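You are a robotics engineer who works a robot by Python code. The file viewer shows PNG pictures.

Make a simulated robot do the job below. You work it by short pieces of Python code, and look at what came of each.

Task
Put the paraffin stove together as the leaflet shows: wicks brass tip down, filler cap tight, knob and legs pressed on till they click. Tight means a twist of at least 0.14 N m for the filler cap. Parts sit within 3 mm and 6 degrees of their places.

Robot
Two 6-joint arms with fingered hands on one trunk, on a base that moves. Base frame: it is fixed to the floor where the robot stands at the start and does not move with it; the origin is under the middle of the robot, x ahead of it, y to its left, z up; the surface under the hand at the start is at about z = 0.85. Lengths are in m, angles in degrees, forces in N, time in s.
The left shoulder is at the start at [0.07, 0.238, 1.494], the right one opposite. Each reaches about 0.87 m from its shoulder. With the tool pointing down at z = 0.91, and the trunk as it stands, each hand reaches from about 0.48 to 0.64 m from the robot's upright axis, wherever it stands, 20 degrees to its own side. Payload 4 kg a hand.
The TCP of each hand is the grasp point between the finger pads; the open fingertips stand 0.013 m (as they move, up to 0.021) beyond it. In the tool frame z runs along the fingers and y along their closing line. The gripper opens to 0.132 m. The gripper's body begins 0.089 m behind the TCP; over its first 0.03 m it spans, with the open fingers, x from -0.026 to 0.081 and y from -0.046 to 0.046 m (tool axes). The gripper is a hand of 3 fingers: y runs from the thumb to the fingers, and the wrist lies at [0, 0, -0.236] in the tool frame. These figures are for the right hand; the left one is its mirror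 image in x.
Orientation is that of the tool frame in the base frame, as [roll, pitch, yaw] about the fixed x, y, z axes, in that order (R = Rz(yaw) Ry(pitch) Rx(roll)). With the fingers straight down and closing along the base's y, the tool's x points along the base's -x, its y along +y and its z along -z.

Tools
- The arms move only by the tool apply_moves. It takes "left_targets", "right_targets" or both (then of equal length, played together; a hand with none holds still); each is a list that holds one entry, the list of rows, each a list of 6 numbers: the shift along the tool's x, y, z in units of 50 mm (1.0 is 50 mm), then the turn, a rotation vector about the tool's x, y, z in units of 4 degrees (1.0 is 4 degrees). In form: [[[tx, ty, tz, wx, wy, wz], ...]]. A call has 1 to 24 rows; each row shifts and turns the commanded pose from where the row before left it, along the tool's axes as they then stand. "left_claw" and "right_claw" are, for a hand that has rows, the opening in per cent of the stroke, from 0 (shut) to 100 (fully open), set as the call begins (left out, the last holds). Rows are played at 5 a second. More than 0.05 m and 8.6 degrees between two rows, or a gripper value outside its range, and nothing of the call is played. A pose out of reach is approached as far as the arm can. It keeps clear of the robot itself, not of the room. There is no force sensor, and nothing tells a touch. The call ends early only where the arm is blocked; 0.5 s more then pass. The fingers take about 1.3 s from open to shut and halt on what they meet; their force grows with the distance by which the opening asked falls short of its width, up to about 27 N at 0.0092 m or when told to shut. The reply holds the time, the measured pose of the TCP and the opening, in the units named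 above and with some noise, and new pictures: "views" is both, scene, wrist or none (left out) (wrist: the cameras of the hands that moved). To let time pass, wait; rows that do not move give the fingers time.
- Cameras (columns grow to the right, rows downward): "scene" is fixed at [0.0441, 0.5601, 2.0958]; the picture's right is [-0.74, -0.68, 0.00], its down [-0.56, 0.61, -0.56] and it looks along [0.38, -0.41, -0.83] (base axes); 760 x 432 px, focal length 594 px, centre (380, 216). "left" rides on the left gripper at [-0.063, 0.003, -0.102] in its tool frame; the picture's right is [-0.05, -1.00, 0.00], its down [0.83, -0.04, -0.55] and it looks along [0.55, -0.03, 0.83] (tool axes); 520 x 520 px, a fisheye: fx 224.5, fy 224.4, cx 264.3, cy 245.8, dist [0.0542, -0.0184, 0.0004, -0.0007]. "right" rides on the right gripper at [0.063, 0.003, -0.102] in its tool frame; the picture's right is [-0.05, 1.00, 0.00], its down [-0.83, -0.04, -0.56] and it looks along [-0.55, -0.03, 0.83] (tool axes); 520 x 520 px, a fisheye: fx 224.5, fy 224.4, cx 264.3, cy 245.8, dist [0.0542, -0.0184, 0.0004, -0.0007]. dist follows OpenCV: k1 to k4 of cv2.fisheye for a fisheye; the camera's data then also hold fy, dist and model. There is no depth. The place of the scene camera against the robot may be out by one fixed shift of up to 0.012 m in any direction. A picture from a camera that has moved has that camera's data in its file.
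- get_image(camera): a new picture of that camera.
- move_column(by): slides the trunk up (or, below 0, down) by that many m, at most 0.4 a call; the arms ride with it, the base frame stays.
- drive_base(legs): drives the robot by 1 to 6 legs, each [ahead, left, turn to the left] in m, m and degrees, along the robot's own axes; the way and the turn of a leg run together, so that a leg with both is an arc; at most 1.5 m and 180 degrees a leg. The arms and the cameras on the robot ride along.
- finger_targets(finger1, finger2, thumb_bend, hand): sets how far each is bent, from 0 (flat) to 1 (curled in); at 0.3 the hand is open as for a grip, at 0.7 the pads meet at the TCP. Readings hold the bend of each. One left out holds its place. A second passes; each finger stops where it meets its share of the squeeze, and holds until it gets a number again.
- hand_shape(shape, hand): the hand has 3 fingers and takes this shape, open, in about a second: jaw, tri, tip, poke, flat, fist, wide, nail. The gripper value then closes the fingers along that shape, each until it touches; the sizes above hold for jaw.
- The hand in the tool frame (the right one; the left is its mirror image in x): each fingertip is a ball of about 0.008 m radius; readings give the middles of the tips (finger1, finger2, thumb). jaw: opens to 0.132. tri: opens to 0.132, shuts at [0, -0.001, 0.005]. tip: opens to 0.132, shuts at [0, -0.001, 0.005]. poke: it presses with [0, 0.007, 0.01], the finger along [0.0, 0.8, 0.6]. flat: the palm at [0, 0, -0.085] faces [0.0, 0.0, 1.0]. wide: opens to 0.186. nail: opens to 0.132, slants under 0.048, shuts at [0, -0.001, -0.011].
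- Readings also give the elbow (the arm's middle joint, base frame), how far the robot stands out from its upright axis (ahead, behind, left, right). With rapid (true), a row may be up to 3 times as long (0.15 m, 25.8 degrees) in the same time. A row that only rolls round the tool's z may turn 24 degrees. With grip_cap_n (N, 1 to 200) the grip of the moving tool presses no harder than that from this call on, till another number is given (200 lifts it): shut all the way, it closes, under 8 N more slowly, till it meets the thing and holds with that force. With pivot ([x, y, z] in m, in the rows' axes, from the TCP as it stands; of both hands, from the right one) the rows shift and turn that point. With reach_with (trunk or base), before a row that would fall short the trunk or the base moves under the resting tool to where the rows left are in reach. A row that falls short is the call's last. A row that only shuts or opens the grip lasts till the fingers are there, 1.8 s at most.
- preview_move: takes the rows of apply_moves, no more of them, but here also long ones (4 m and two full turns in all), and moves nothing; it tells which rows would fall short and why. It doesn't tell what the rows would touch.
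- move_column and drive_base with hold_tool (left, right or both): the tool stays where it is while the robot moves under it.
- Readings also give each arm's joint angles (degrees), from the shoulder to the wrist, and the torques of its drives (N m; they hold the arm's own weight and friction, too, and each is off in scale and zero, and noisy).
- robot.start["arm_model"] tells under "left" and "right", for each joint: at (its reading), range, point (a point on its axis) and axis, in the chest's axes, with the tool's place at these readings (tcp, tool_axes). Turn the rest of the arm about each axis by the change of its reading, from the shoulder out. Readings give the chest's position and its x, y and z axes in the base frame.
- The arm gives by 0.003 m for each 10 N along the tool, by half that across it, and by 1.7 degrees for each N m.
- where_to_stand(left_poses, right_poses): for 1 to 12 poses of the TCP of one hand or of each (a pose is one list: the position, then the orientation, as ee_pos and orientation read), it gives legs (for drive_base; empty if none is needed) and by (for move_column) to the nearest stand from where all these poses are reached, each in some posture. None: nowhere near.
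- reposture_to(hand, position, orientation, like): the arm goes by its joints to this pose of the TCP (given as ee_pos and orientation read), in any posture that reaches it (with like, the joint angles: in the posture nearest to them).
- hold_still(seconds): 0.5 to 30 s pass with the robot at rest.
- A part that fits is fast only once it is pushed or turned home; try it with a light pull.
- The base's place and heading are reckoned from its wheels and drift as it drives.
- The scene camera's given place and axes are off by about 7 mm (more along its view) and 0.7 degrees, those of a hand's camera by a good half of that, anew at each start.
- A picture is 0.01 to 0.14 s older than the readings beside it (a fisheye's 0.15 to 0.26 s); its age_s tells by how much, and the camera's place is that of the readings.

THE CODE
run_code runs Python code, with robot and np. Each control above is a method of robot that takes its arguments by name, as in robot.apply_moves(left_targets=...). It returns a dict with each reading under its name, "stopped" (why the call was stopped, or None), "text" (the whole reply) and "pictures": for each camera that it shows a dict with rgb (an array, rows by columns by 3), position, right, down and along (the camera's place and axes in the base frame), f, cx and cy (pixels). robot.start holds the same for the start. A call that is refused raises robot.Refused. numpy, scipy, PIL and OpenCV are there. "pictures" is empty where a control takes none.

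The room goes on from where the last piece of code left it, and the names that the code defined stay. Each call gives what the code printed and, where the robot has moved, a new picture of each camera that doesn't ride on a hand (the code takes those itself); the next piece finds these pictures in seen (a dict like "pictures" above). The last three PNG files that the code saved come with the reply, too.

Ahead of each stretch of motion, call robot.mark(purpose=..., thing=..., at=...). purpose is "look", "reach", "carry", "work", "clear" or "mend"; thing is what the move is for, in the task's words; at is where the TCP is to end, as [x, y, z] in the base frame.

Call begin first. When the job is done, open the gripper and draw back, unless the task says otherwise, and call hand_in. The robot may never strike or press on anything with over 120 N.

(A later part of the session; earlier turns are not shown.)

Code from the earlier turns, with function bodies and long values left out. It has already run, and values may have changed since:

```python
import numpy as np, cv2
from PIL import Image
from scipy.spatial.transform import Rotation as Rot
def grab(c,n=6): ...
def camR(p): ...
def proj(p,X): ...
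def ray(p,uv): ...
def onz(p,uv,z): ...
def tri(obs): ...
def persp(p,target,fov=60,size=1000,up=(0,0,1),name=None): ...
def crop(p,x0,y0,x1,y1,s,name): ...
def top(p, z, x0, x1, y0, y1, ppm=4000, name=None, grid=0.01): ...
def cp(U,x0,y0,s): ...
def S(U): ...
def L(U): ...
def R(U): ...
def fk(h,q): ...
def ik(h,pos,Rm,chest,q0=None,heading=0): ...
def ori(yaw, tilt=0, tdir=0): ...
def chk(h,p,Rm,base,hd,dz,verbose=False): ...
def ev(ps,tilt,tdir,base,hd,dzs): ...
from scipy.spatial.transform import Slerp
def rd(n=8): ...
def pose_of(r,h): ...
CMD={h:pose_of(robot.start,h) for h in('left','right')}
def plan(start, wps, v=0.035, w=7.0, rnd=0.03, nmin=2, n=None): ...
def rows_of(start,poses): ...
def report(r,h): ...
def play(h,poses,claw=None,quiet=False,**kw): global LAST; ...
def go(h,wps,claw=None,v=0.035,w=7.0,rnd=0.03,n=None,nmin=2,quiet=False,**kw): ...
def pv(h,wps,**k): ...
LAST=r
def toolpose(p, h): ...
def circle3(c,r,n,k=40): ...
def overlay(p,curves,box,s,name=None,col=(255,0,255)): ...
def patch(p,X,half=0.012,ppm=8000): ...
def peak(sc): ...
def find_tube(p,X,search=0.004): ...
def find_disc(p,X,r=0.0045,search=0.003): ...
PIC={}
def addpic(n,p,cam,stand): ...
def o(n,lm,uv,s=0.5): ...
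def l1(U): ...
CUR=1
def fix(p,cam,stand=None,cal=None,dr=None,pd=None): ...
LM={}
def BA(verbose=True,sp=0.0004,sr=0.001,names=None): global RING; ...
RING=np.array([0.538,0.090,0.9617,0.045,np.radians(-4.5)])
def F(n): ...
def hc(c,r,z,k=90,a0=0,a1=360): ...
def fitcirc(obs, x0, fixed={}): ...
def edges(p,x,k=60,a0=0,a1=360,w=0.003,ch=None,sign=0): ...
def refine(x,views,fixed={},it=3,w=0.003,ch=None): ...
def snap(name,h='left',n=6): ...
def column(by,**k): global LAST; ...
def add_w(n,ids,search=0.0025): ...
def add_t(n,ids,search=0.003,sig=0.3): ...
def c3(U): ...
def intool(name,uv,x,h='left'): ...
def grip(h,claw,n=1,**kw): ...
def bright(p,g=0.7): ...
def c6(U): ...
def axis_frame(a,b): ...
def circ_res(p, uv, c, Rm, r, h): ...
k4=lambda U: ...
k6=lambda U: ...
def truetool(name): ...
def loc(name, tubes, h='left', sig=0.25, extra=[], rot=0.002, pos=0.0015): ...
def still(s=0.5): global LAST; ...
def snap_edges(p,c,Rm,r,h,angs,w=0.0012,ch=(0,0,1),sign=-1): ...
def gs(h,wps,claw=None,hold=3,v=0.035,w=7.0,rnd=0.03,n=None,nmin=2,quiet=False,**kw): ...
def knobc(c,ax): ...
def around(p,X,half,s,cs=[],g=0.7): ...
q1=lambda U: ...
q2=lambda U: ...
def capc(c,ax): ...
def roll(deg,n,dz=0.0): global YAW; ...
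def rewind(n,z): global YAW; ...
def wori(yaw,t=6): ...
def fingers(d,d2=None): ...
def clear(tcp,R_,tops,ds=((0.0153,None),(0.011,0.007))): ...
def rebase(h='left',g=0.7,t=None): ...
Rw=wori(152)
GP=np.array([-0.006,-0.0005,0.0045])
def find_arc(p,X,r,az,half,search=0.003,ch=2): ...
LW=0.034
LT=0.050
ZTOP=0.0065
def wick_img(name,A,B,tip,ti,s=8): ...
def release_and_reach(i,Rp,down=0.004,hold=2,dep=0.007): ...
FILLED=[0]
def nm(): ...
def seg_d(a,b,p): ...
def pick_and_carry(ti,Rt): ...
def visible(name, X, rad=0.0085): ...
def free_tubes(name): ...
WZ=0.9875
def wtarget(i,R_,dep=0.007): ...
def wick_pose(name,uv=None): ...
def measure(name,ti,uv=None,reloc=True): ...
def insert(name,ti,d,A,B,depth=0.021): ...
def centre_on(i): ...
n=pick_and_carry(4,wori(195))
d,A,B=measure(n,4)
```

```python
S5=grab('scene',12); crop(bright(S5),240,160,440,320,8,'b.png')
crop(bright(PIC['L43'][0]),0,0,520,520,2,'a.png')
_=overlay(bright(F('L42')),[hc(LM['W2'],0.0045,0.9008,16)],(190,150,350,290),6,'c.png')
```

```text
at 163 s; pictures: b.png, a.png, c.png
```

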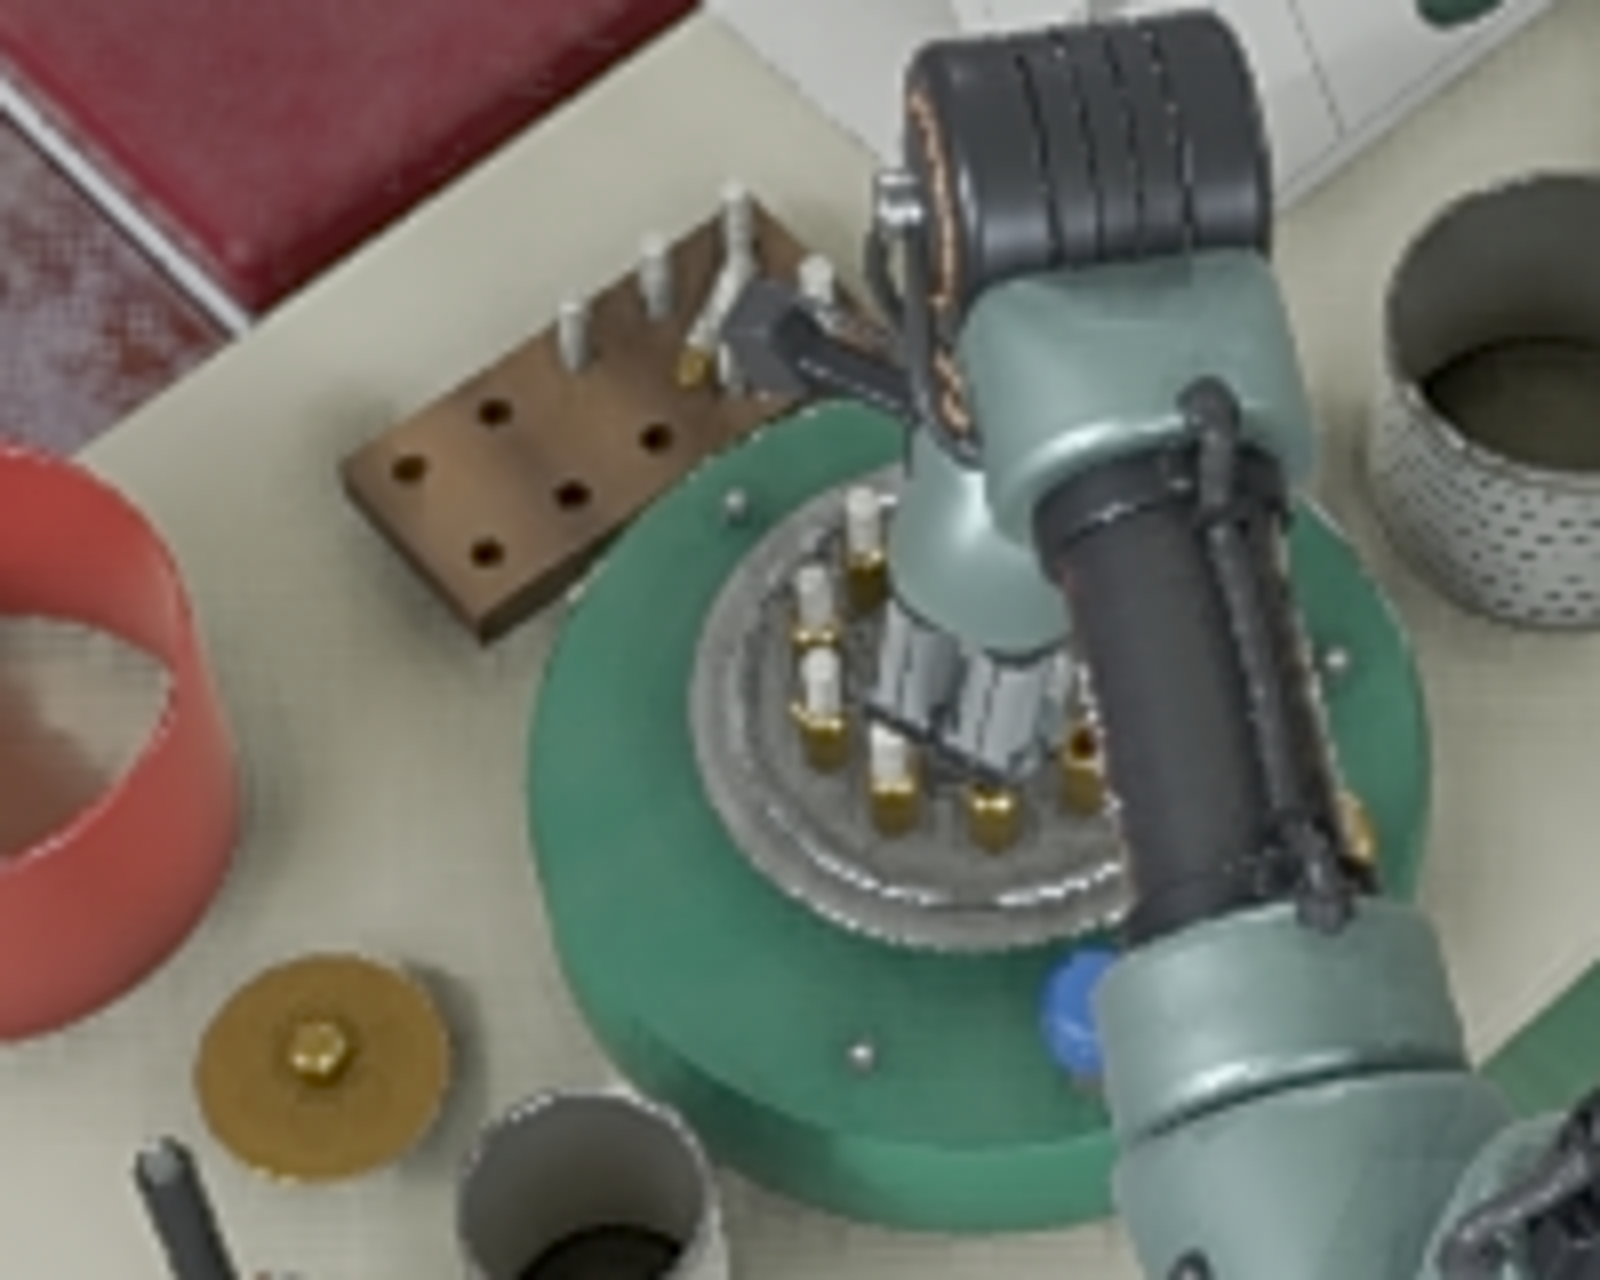

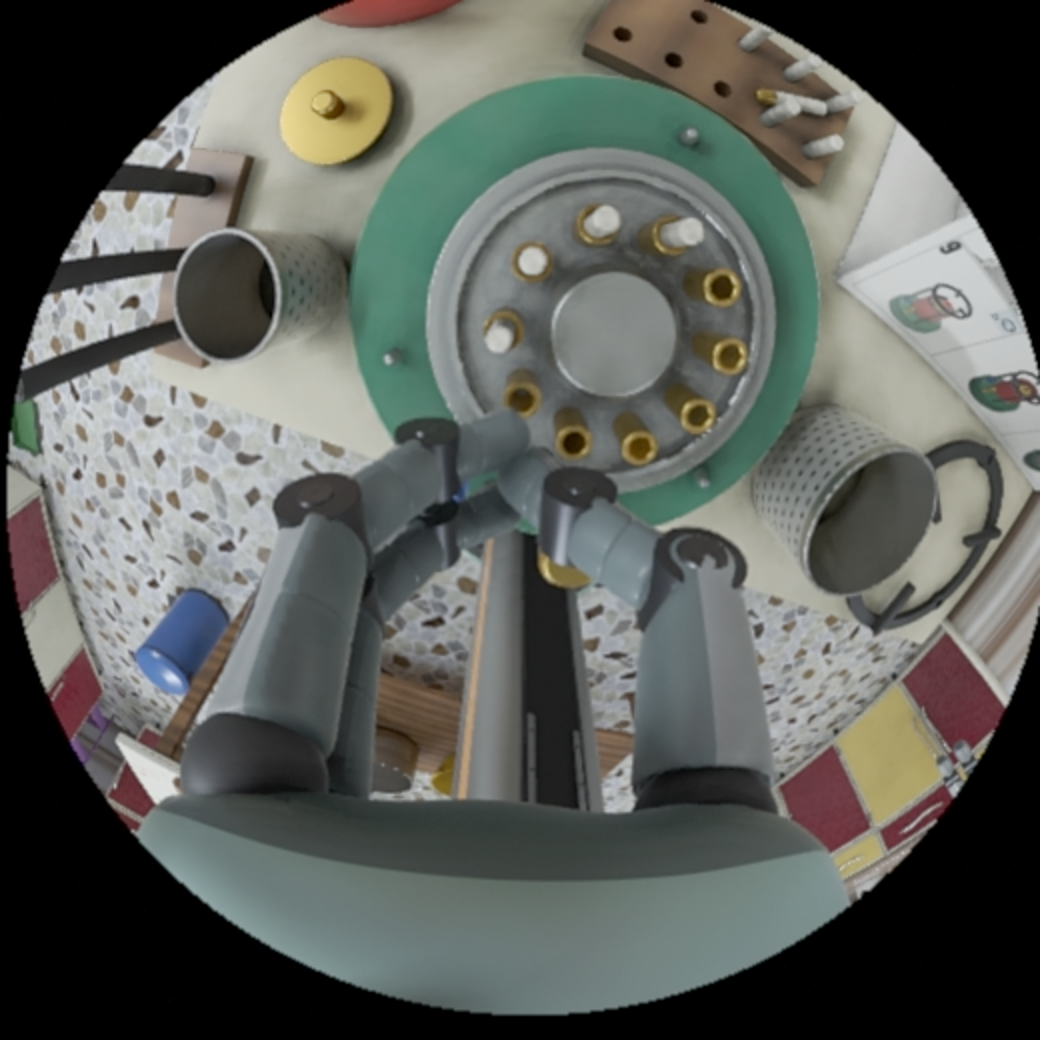

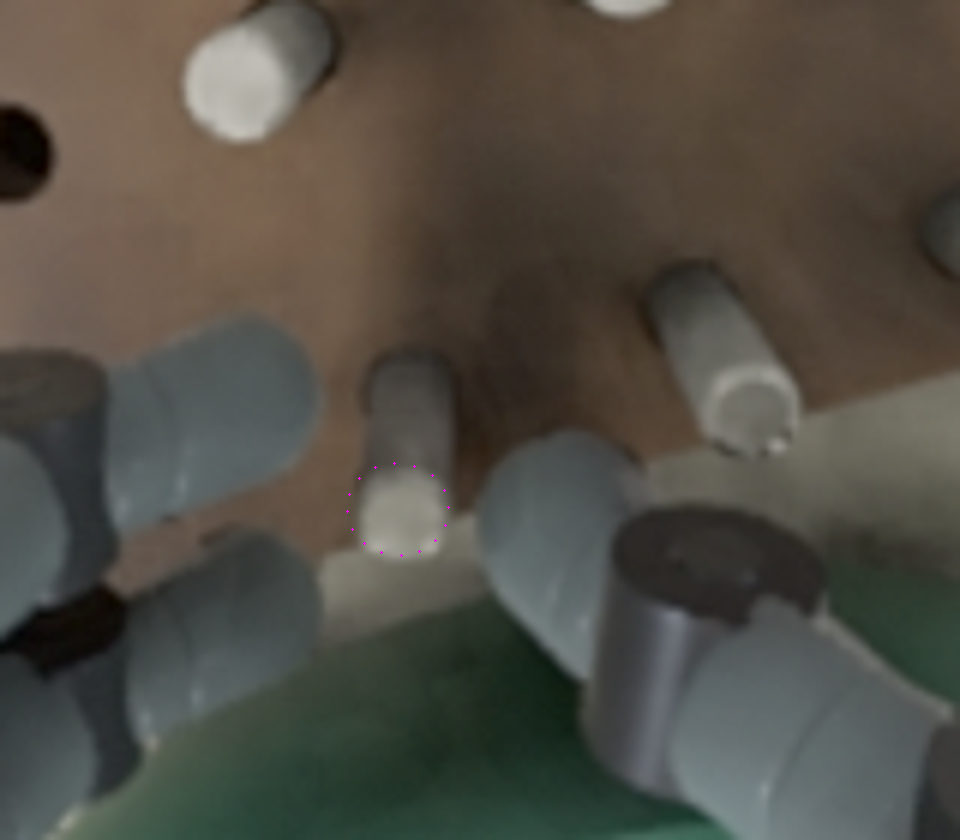

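```python
f=F('L43'); fs=F('S0')|{'rgb':S5['rgb']}
cs=[hc(LM['W%d'%i],0.0045,z,12) for i in (0,1,5,6,7) for z in (0.9008,0.868)]
_=overlay(bright(f),cs,(340,10,440,100),12,'a.png')
print(tri([(f,np.array([757,96.])/2-0.25),(fs,cp((688,386),240,160,8))]),tri([(f,np.array([826,109.])/2-0.25),(fs,cp((744,258),240,160,8))]))
for z in (0.8725,): print(onz(f,np.array([[757,96.],[826,109.]])/2-0.25,z))
```

```text
(array([0.7101, 0.0367, 0.8639]), [array([-0.3,  0.2]), array([-0. , -0.2])]) (array([ 0.7297, -0.008 ,  0.8674]), [array([-0.2, -0.2]), array([ 0.1, -0.1])])
[[ 0.7055  0.0393  0.8725]
 [ 0.7262 -0.0058  0.8725]]
at 163 s; pictures: a.png
```

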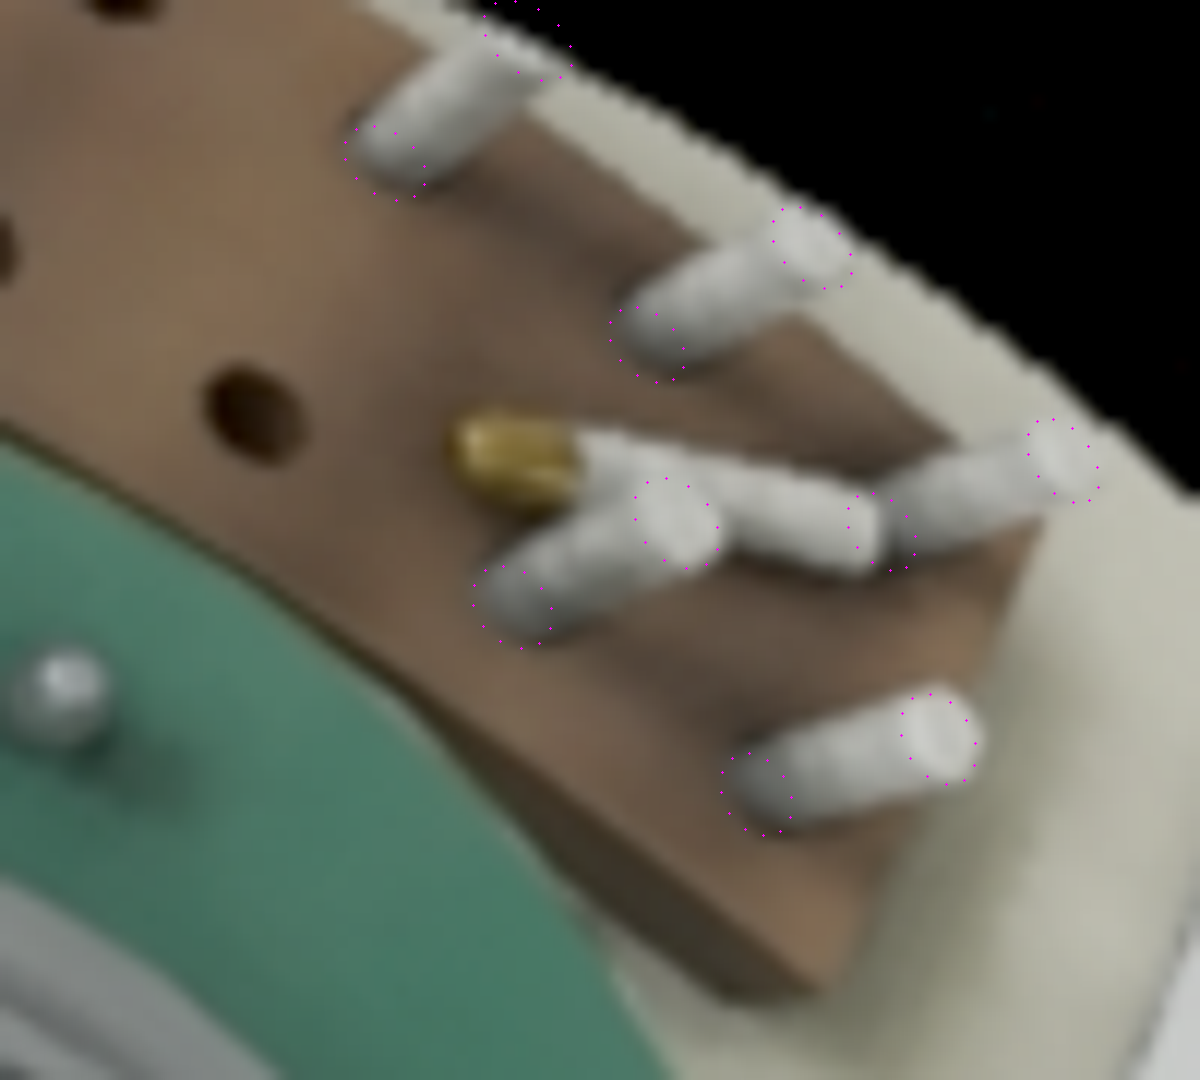

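```python
GP=np.array([-0.0047,0.0010,0.0045]); ZTOP=0.008
def wtarget(i,R_,dep=0.0085): return LM['W%d'%i]*[1,1,0]+[0,0,0.9010-dep]-R_@GP
def reach(i,Rp,z=1.012):
    tg=wtarget(i,Rp); p0=CMD['left'][0]
    robot.mark(purpose='reach',thing='wick',at=tg.tolist())
    mid=np.array([0.645,p0[1]+(tg[1]-p0[1])*(0.645-p0[0])/(tg[0]-p0[0]),z])
    wp=([(np.r_[p0[:2],z+0.008],None)] if p0[2]<z else [])+[(mid,Rp),(tg+[0,0,0.055],Rp),(tg,Rp)]
    return gs('left',wp,claw=11.5,hold=2,v=0.032,rnd=0.022)
def release():
    robot.mark(purpose='clear',thing='wick',at=(CMD['left'][0]+[0,0,0.03]).tolist())
    play('left',[CMD['left']]*2,claw=11.5,quiet=True)
def centre_on(i):
    n=nm(); addpic(n,grab('left',4),'left',CUR); f=F(n); t,R_=truetool(n)
    A,s=find_arc(f,np.r_[LM['W%d'%i][:2],0.9008],0.0041,0,181,0.003); e=A-(t+R_@GP); e[2]=0
    print('wick',i,'off the pinch point mm',np.round(R_.T@e*1000,1),'score',round(s),'z',round(t[2],4))
    if np.linalg.norm(e)>0.0008 and s>15:
        play('left',[(CMD['left'][0]+0.85*e,CMD['left'][1])],quiet=True)
def pick_and_carry(ti,Rt):
    r=grip('left',0,quiet=True); print('grip',r['left_fingertips'])
    T=LM['T%d'%ti]; robot.mark(purpose='carry',thing='wick',at=(np.r_[T[:2],0.985]-Rt@GP).tolist())
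    p0=CMD['left'][0].copy(); R0_=CMD['left'][1]; hov=np.r_[T[:2],T[2]+0.042+0.011]-Rt@GP
    u=(p0-hov)[:2]; u/=np.linalg.norm(u)
    free=all(seg_d(T[:2],T[:2]+u*0.12,LM['T%d'%j][:2])>0.02 for j in FILLED)
    zt=hov[2]+0.004 if free else 1.046
    xv=0.665; via=np.array([xv,p0[1]+(hov[1]-p0[1])*(xv-p0[0])/(hov[0]-p0[0]),zt])
    Rm=Slerp([0,1],Rot.from_matrix([R0_,Rt]))(0.45).as_matrix()
    wp=[(p0+[0,0,0.08],R0_),(via,Rm)]+([] if free else [(np.r_[hov[:2],zt],Rt)])+[(hov,Rt)]
    ps=[(p0+[0,0,z],R0_) for z in (0,0.001,0.005,0.012)]; ps+=plan(ps[-1],wp,v=0.034,rnd=0.03 if free else 0.02); ps+=[ps[-1]]*3
    r=play('left',ps,quiet=True); report(r,'left'); print(r['left_fingertips'])
    n=nm(); snap(n); return n
t,R_=truetool('L43'); rebase(g=0.6,t=t)
reach(7,Rw); centre_on(7)
n=pick_and_carry(9,wori(212)); d,A,B=measure(n,9)
```

```text
left t 166.0 pos [0.7345 0.0566 0.8948] err mm [ 1.3 -0.2 -1.7] rot [-0.1  0.  -0.1] w 0.0141 stop None
wick 7 off the pinch point mm [ 0.2 -0.2 -0. ] score 59 z 0.8942
grip [[-0.0115, 0.0098, 0.0064], [0.0123, 0.0067, 0.0059], [-0.0007, -0.0092, 0.0043]]
left t 171.5 pos [0.5693 0.0515 1.0189] err mm [ 1.3 -1.2 -0.4] rot [-0.1 -0.1 -0.3] w 0.0003 stop None
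[[-0.0122, 0.0088, 0.0056], [0.0121, 0.0034, 0.0032], [0.0, -0.0086, 0.0037]]
L45 tool by cam [0.5694 0.0517 1.0169] err mm [ 1.4 -1.  -2.4] rot [-0.13 -0.09 -0.25]
tubes used [4]
L45 pose fix mm [-0.8  0.2  0.6] deg [0.01 0.02 0.  ] res px [0.02]
L45 top in tool [-3.7  2.8 -3.6] white end off mm [ 1.1 -1.1] scores 66 37
to go mm [ 0.4  1.8 -9.2]
at 172 s; pictures: scene, a.png
```

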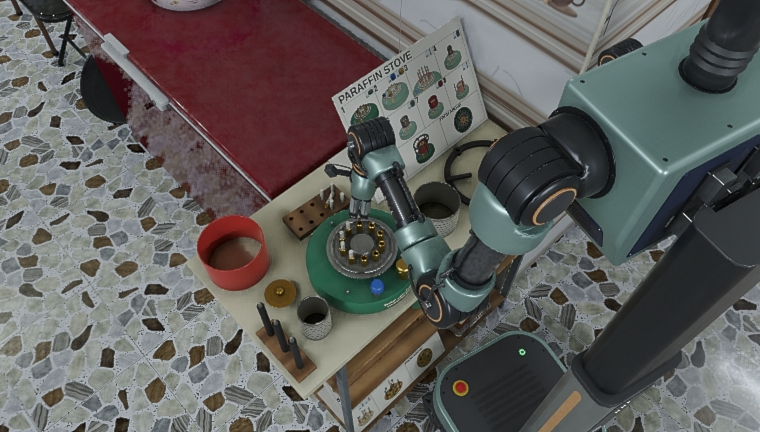

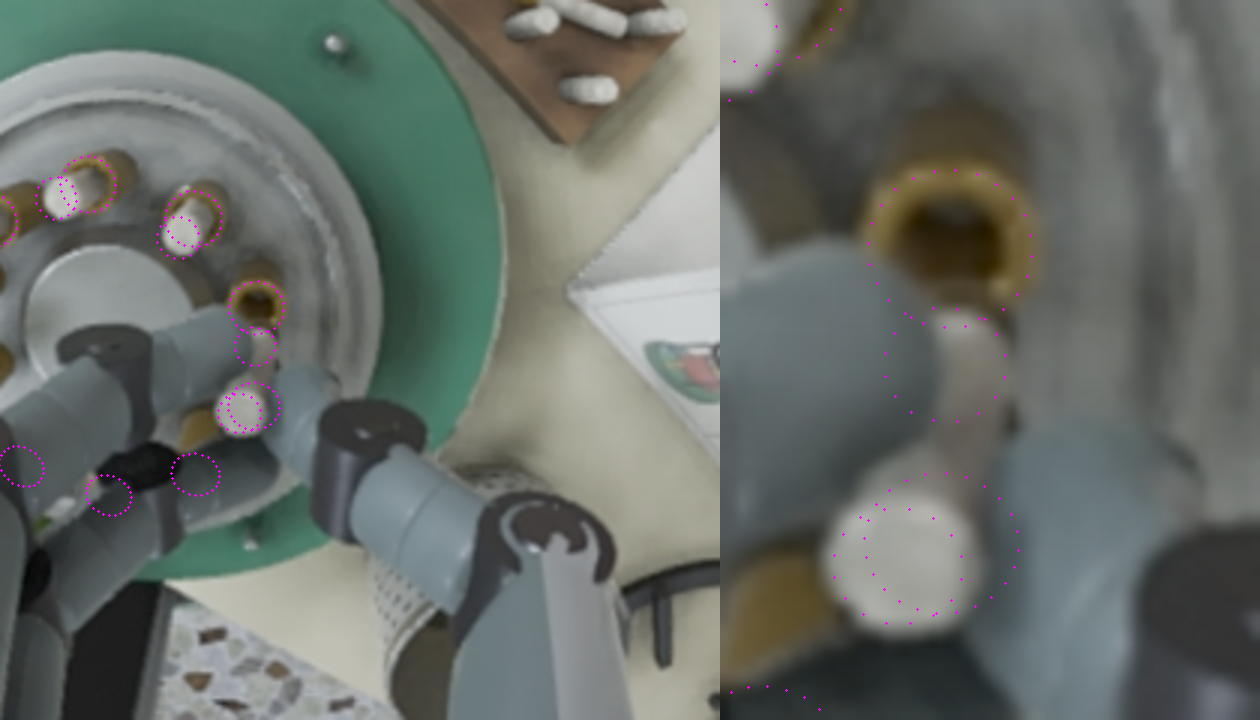

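```python
def find_tube_arc(p,X,half=100,search=0.003):
    ppm=8000; im,G=patch(p,X,0.009+search,ppm); im=im.astype(np.float32); g=im[...,0]-im[...,2]*0.9
    az=np.degrees(np.arctan2(*(p['position']-X)[[1,0]]))-15
    n=int(0.009*ppm); a=np.arange(-n,n+1)/ppm; u,v=np.meshgrid(a,a); rr=np.hypot(u,v); an=np.degrees(np.arctan2(-u,-v)); wgt=(np.abs((an-az+180)%360-180)<half)
    pos=np.exp(-((rr-0.006)/0.0008)**2)*wgt; neg=(np.exp(-((rr-0.0036)/0.0008)**2)+np.exp(-((rr-0.0083)/0.0007)**2)*0.5)*wgt
    T=(pos/pos.sum()-neg/neg.sum()).astype(np.float32); sc=cv2.matchTemplate(g,T,cv2.TM_CCORR); i,j=peak(sc); return G[i+n,j+n],float(sc[i,j])
for k,ti in (('L33',0),('L36',1),('L38',2),('L40',3),('L43',4),('L45',9)):
    X,s=find_tube_arc(F(k),LM['T%d'%ti]); print(k,np.round((X-LM['T%d'%ti])*1000,1),round(s))
def measure(name,ti,uv=None,reloc=True):
    ft=[i for i in free_tubes(name) if i!=ti]; print('tubes used',ft)
    if reloc:
        p0=fix(*PIC[name]); X,s=find_tube_arc(p0,LM['T%d'%ti]); loc(name,ft,extra=[(LM['T%d'%ti],proj(p0,X))])
    A,B,tip=wick_pose(name,uv); d=LM['T%d'%ti]-tip; print('to go mm',np.round(d*1000,1))
    p=F(name); cs=[hc(A,0.0038,A[2],16),hc(B,0.0045,B[2],16)]+[hc(LM['T%d'%i],0.007,RING[2],24) for i in range(10)]+[hc(LM['T%d'%j],0.0045,WZ,16) for j in FILLED]
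    Image.fromarray(np.hstack([overlay(bright(p),cs,(140,100,380,340),3),overlay(bright(p),cs[:2]+[cs[2+ti]],(230,175,290,255),9)])).save('a.png')
    return d,A,B
insert(n,9,d+[0.0,-0.0004,0],A,B,depth=0.019)
release(); reach(1,Rw); centre_on(1)
n=pick_and_carry(8,wori(195)); d,A,B=measure(n,8)
```

```text
L33 [ 0.2 -0.3  0. ] 31
L36 [0.1 0.3 0. ] 35
L38 [0.2 0.  0. ] 31
L40 [0.1 0.1 0. ] 29
L43 [0.4 0.1 0. ] 26
L45 [0.4 0.3 0. ] 29
inserted 9 top moved in hand mm 0.3 score 61 top z 0.9951 top off axis [0.3 0.7]
left t 178.5 pos [0.69   0.0295 0.8981] err mm [ 0.2 -0.2  1.6] rot [-0.2  0.1  0.2] w 0.0147 stop None
wick 1 off the pinch point mm [ 0.5 -1.3 -0.1] score 46 z 0.8972
grip [[-0.0114, 0.0089, 0.0048], [0.0119, 0.0049, 0.0041], [-0.0006, -0.0089, 0.0035]]
left t 184.3 pos [0.5425 0.039  1.0236] err mm [-1.1 -0.2  4.3] rot [ 0.  -0.1  0.1] w 0.0021 stop None
[[-0.0114, 0.0089, 0.0048], [0.0127, 0.0027, 0.0027], [0.0001, -0.008, 0.0033]]
L48 tool by cam [0.5431 0.038  1.0216] err mm [-0.5 -1.3  2.3] rot [-0.04 -0.04  0.08]
tubes used [4]
L48 pose fix mm [-1.1  0.5 -0.5] deg [-0.01  0.   -0.06] res px [0.17 0.17]
L48 top in tool [-5.6  1.6 -3.5] white end off mm [-0.4 -0.9] scores 45 41
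to go mm [  2.4   1.5 -12.8]
at 184 s; pictures: scene, b.png, a.png
```

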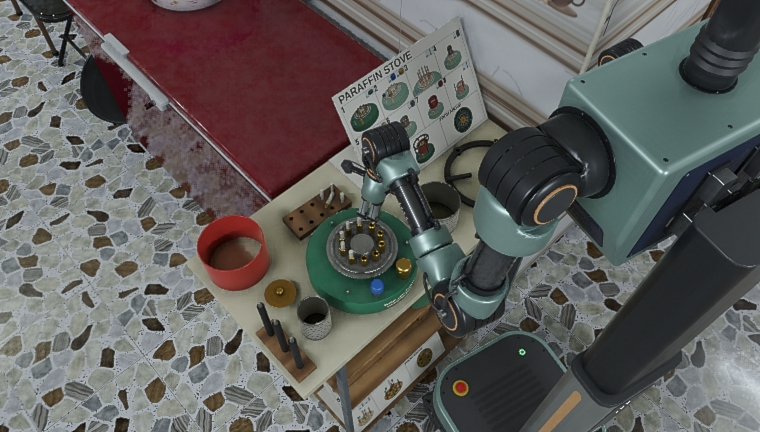

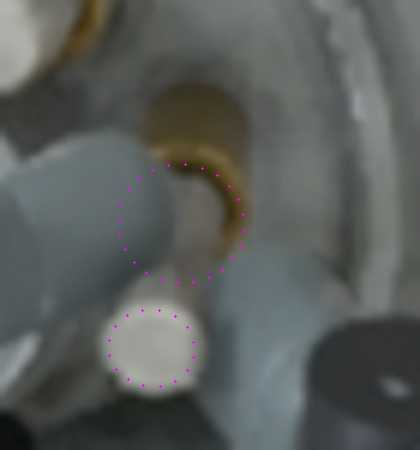

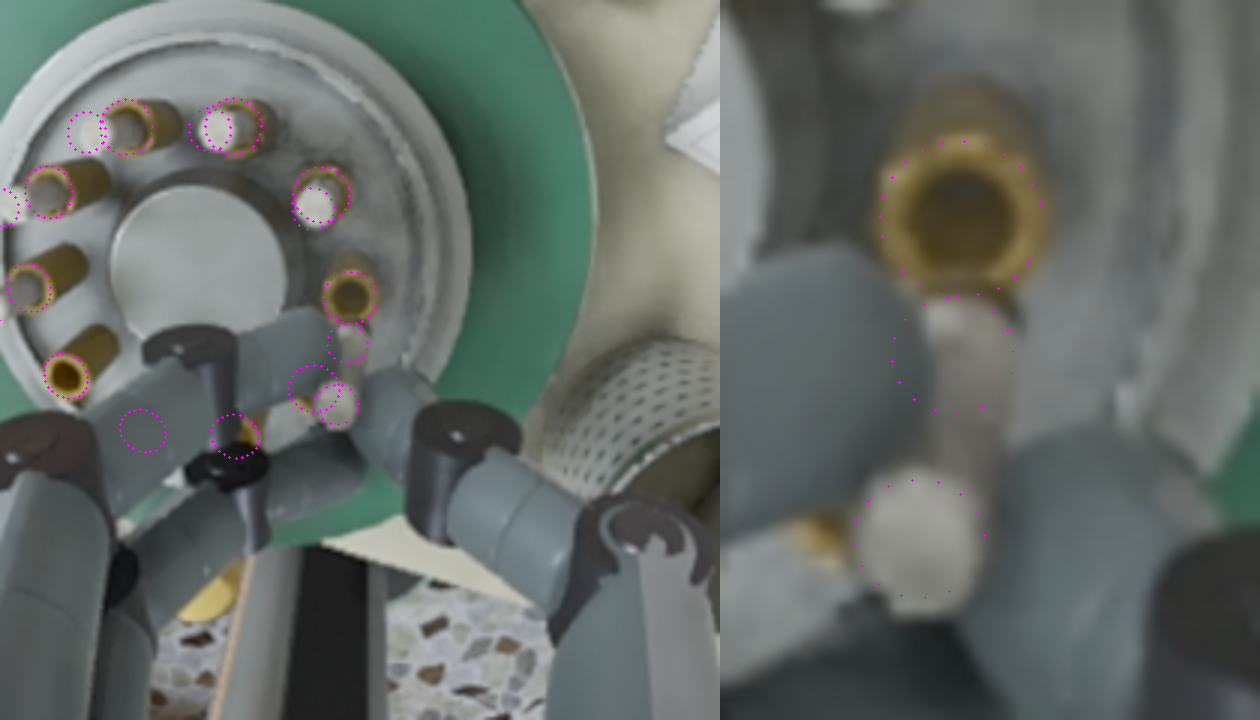

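```python
insert(n,8,d,A,B,depth=0.019)
release(); reach(6,Rw); centre_on(6)
n=pick_and_carry(7,wori(168)); d,A,B=measure(n,7)
```

```text
inserted 8 top moved in hand mm 0.4 score 48 top z 0.9925 top off axis [1.5 3.1]
left t 190.9 pos [0.73   0.0246 0.896 ] err mm [ 0.8 -0.2 -0.5] rot [-0.2  0.   0.1] w 0.0147 stop None
wick 6 off the pinch point mm [ 1.5 -1.  -0.2] score 58 z 0.8969
grip [[-0.0122, 0.011, 0.0053], [0.0119, 0.0052, 0.0037], [-0.0005, -0.0086, 0.0038]]
left t 196.7 pos [0.5168 0.0441 1.0198] err mm [1.4 0.6 0.5] rot [-0.1  0.2 -0.2] w 0.0 stop None
[[-0.0123, 0.0036, 0.0044], [0.0123, 0.0042, 0.0042], [0.0002, -0.0026, 0.0024]]
L51 tool by cam [0.5172 0.0455 1.0203] err mm [1.9 2.1 1. ] rot [-0.07  0.21 -0.13]
tubes used []
L51 pose fix mm [-1.3 -0.7  0.3] deg [-0.01  0.02  0.  ] res px [0.03]
L51 top in tool [-8.   4.8 -3.2] white end off mm [-0.5 -2.5] scores 1 26
to go mm [ -3.   -0.9 -12.4]
at 197 s; pictures: scene, b.png, a.png
```

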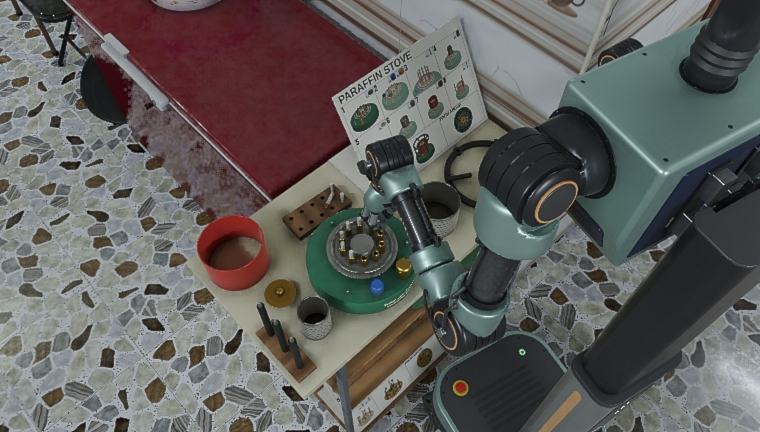

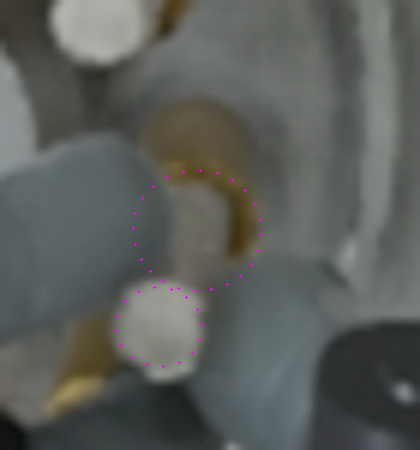

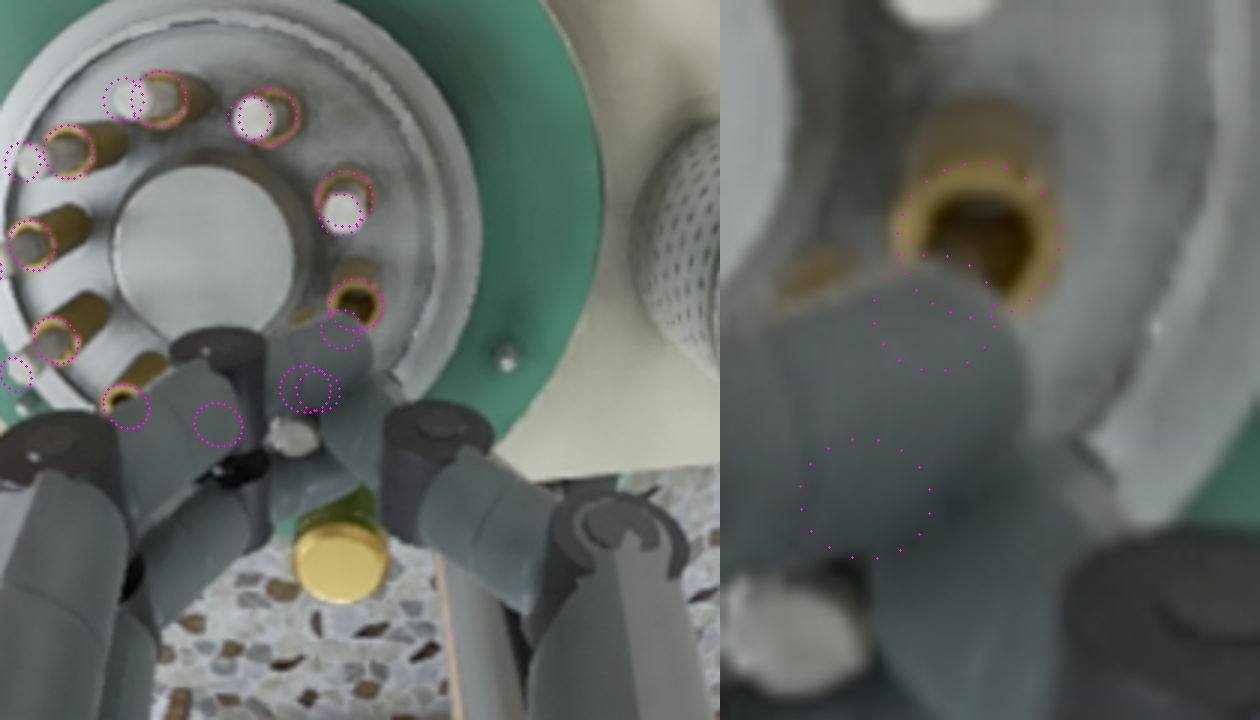

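```python
S6=grab('scene',20); fs=F('S0')|{'rgb':S6['rgb']}
t,R_=truetool('L51'); print(t,R_)
Image.fromarray(np.hstack([around(fs,t+[0,0,-0.01],25,14),around(fs,t+[0,0,-0.01],25,14,[t+R_@np.array(a) for a in LAST['left_fingertips']]+[hc(LM['T%d'%i],0.007,RING[2],12) for i in (4,5,6,7)])])).save('b.png')
p=grab('left',20); PIC['L51']=(p,'left',CUR)
_=overlay(bright(F('L51'),0.55),[hc(LM['T6'],0.007,0.9385,30)],(205,185,285,275),13,'a.png')
Rr=grab('right',10); fr=fix(Rr,'right'); print(proj(fr,t)); crop(bright(Rr),0,0,520,520,2,'c.png')
```

```text
[0.5159 0.0448 1.0206] [[-0.9727  0.2101  0.0982]
 [ 0.2088  0.9777 -0.0233]
 [-0.1009 -0.0022 -0.9949]]
[577.3144 248.6546]
at 197 s; pictures: b.png, a.png, c.png
```

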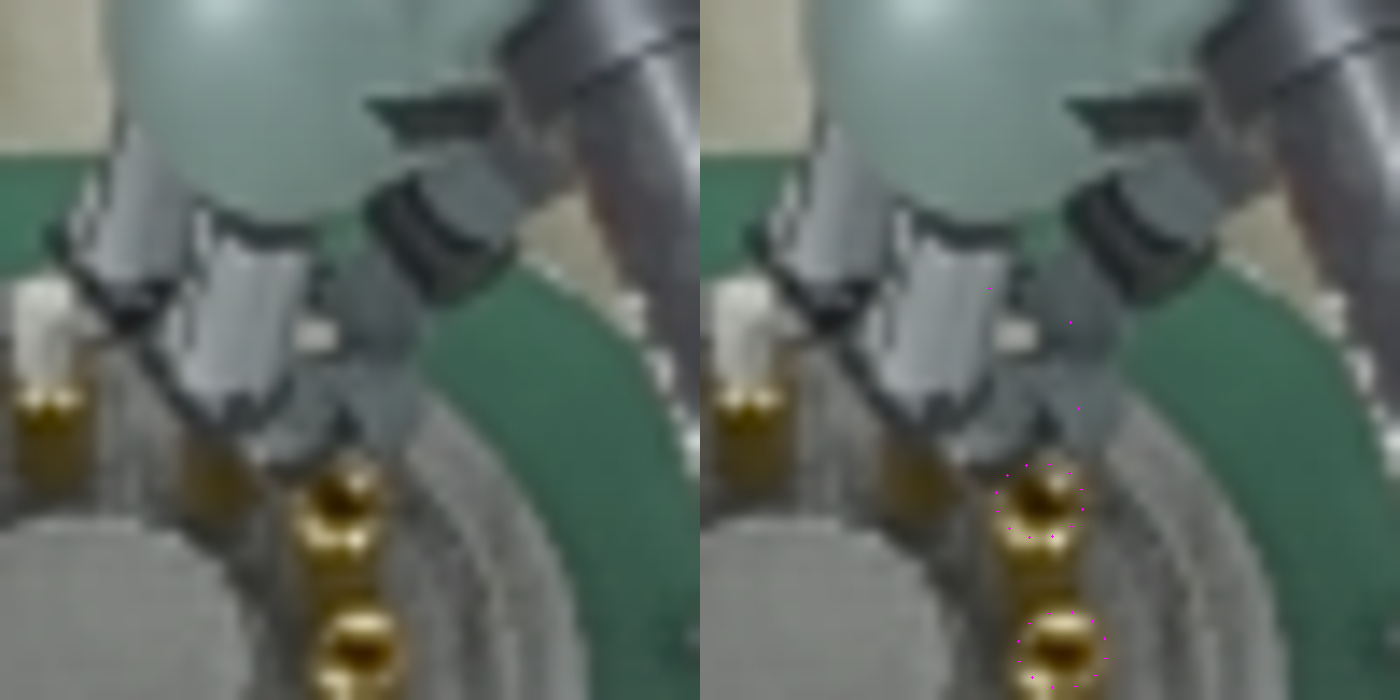

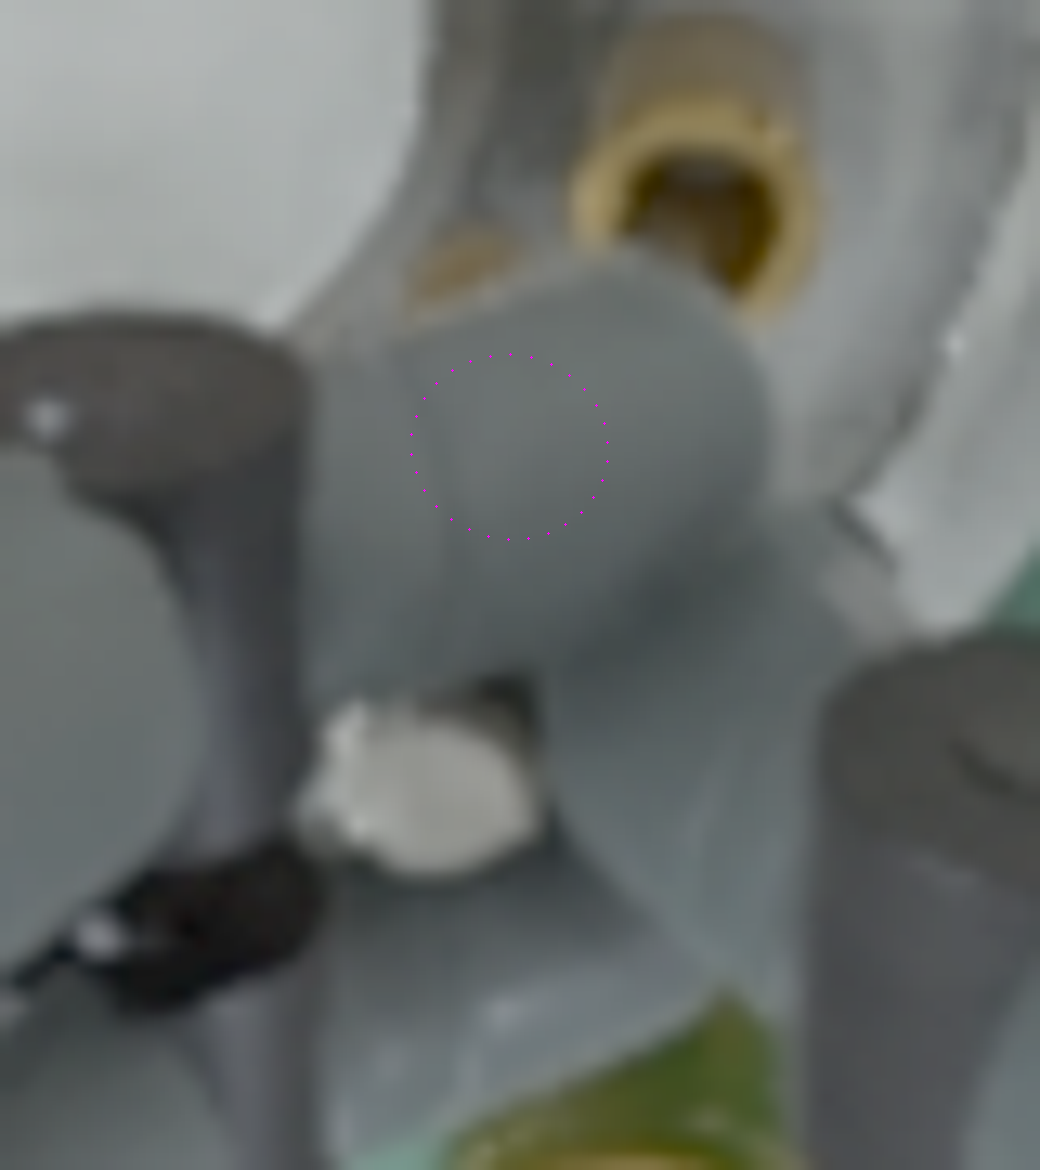

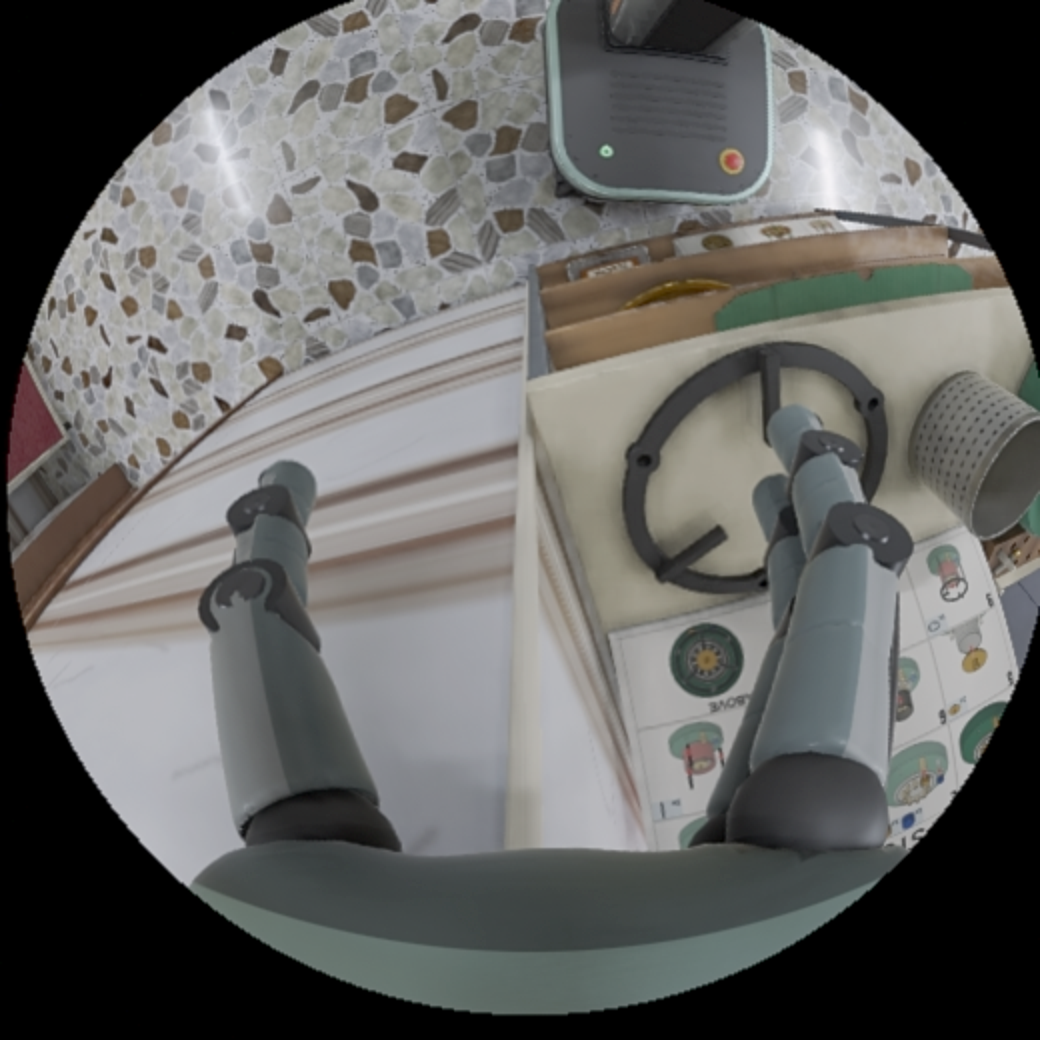

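```python
f=F('L51'); t,R_=truetool('L51')
uc=np.round(proj(fs,t+[0,0,-0.01])).astype(int)-25
utop=cp((437,797),205,185,13)
X,e=tri([(f,utop),(fs,cp((312,335),uc[0],uc[1],14))]); print(X,e,R_.T@(X-t))
for xt in (-0.001,0,0.001,0.002):
    a=intool('L51',utop,xt); A=t+R_@a
    # tip: centre of the brass end, about 2.5 mm behind its visible edge
    ut=cp((468,262),205,185,13); dd=ray(f,ut); oc=f['position']-A; b=oc@dd; s=-b+np.sqrt(b*b-oc@oc+0.046**2); Tp_=f['position']+dd*s
    ax=(Tp_-A)/0.046; print(xt,np.round(a*1000,1),'axis world',np.round(np.degrees(ax[:2]),1),'tool',np.round(np.degrees(R_.T@ax)[:2],1),'tip',A+ax*0.05,LM['T7'])
# the lying wick gives the shape of the tip
_=overlay(bright(F('L50')),[],(270,150,420,300),8,'a.png')
Image.fromarray(np.hstack([overlay(bright(F('L33'),0.5),[],(235,185,285,245),12),overlay(bright(F('L38'),0.5),[],(235,185,285,245),12)])).save('b.png')
```

```text
[0.5166 0.0535 1.026 ] [array([-0.3, -0.1]), array([ 0.1, -0. ])] [ 0.0005  0.0087 -0.0056]
-0.001 [-1.   8.3 -8. ] axis world [10.6  1.7] tool [-4.3  4. ] tip [0.5271 0.0544 0.9795] [0.5206 0.0434 0.9623]
0 [ 0.   8.5 -6.5] axis world [11.   1.6] tool [-4.7  4. ] tip [0.5266 0.0546 0.978 ] [0.5206 0.0434 0.9623]
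0.001 [ 1.   8.6 -5. ] axis world [11.5  1.5] tool [-5.2  4. ] tip [0.5262 0.0548 0.9765] [0.5206 0.0434 0.9623]
0.002 [ 2.   8.8 -3.5] axis world [11.9  1.3] tool [-5.7  3.9] tip [0.5258 0.055  0.975 ] [0.5206 0.0434 0.9623]
at 197 s; pictures: a.png, b.png
```

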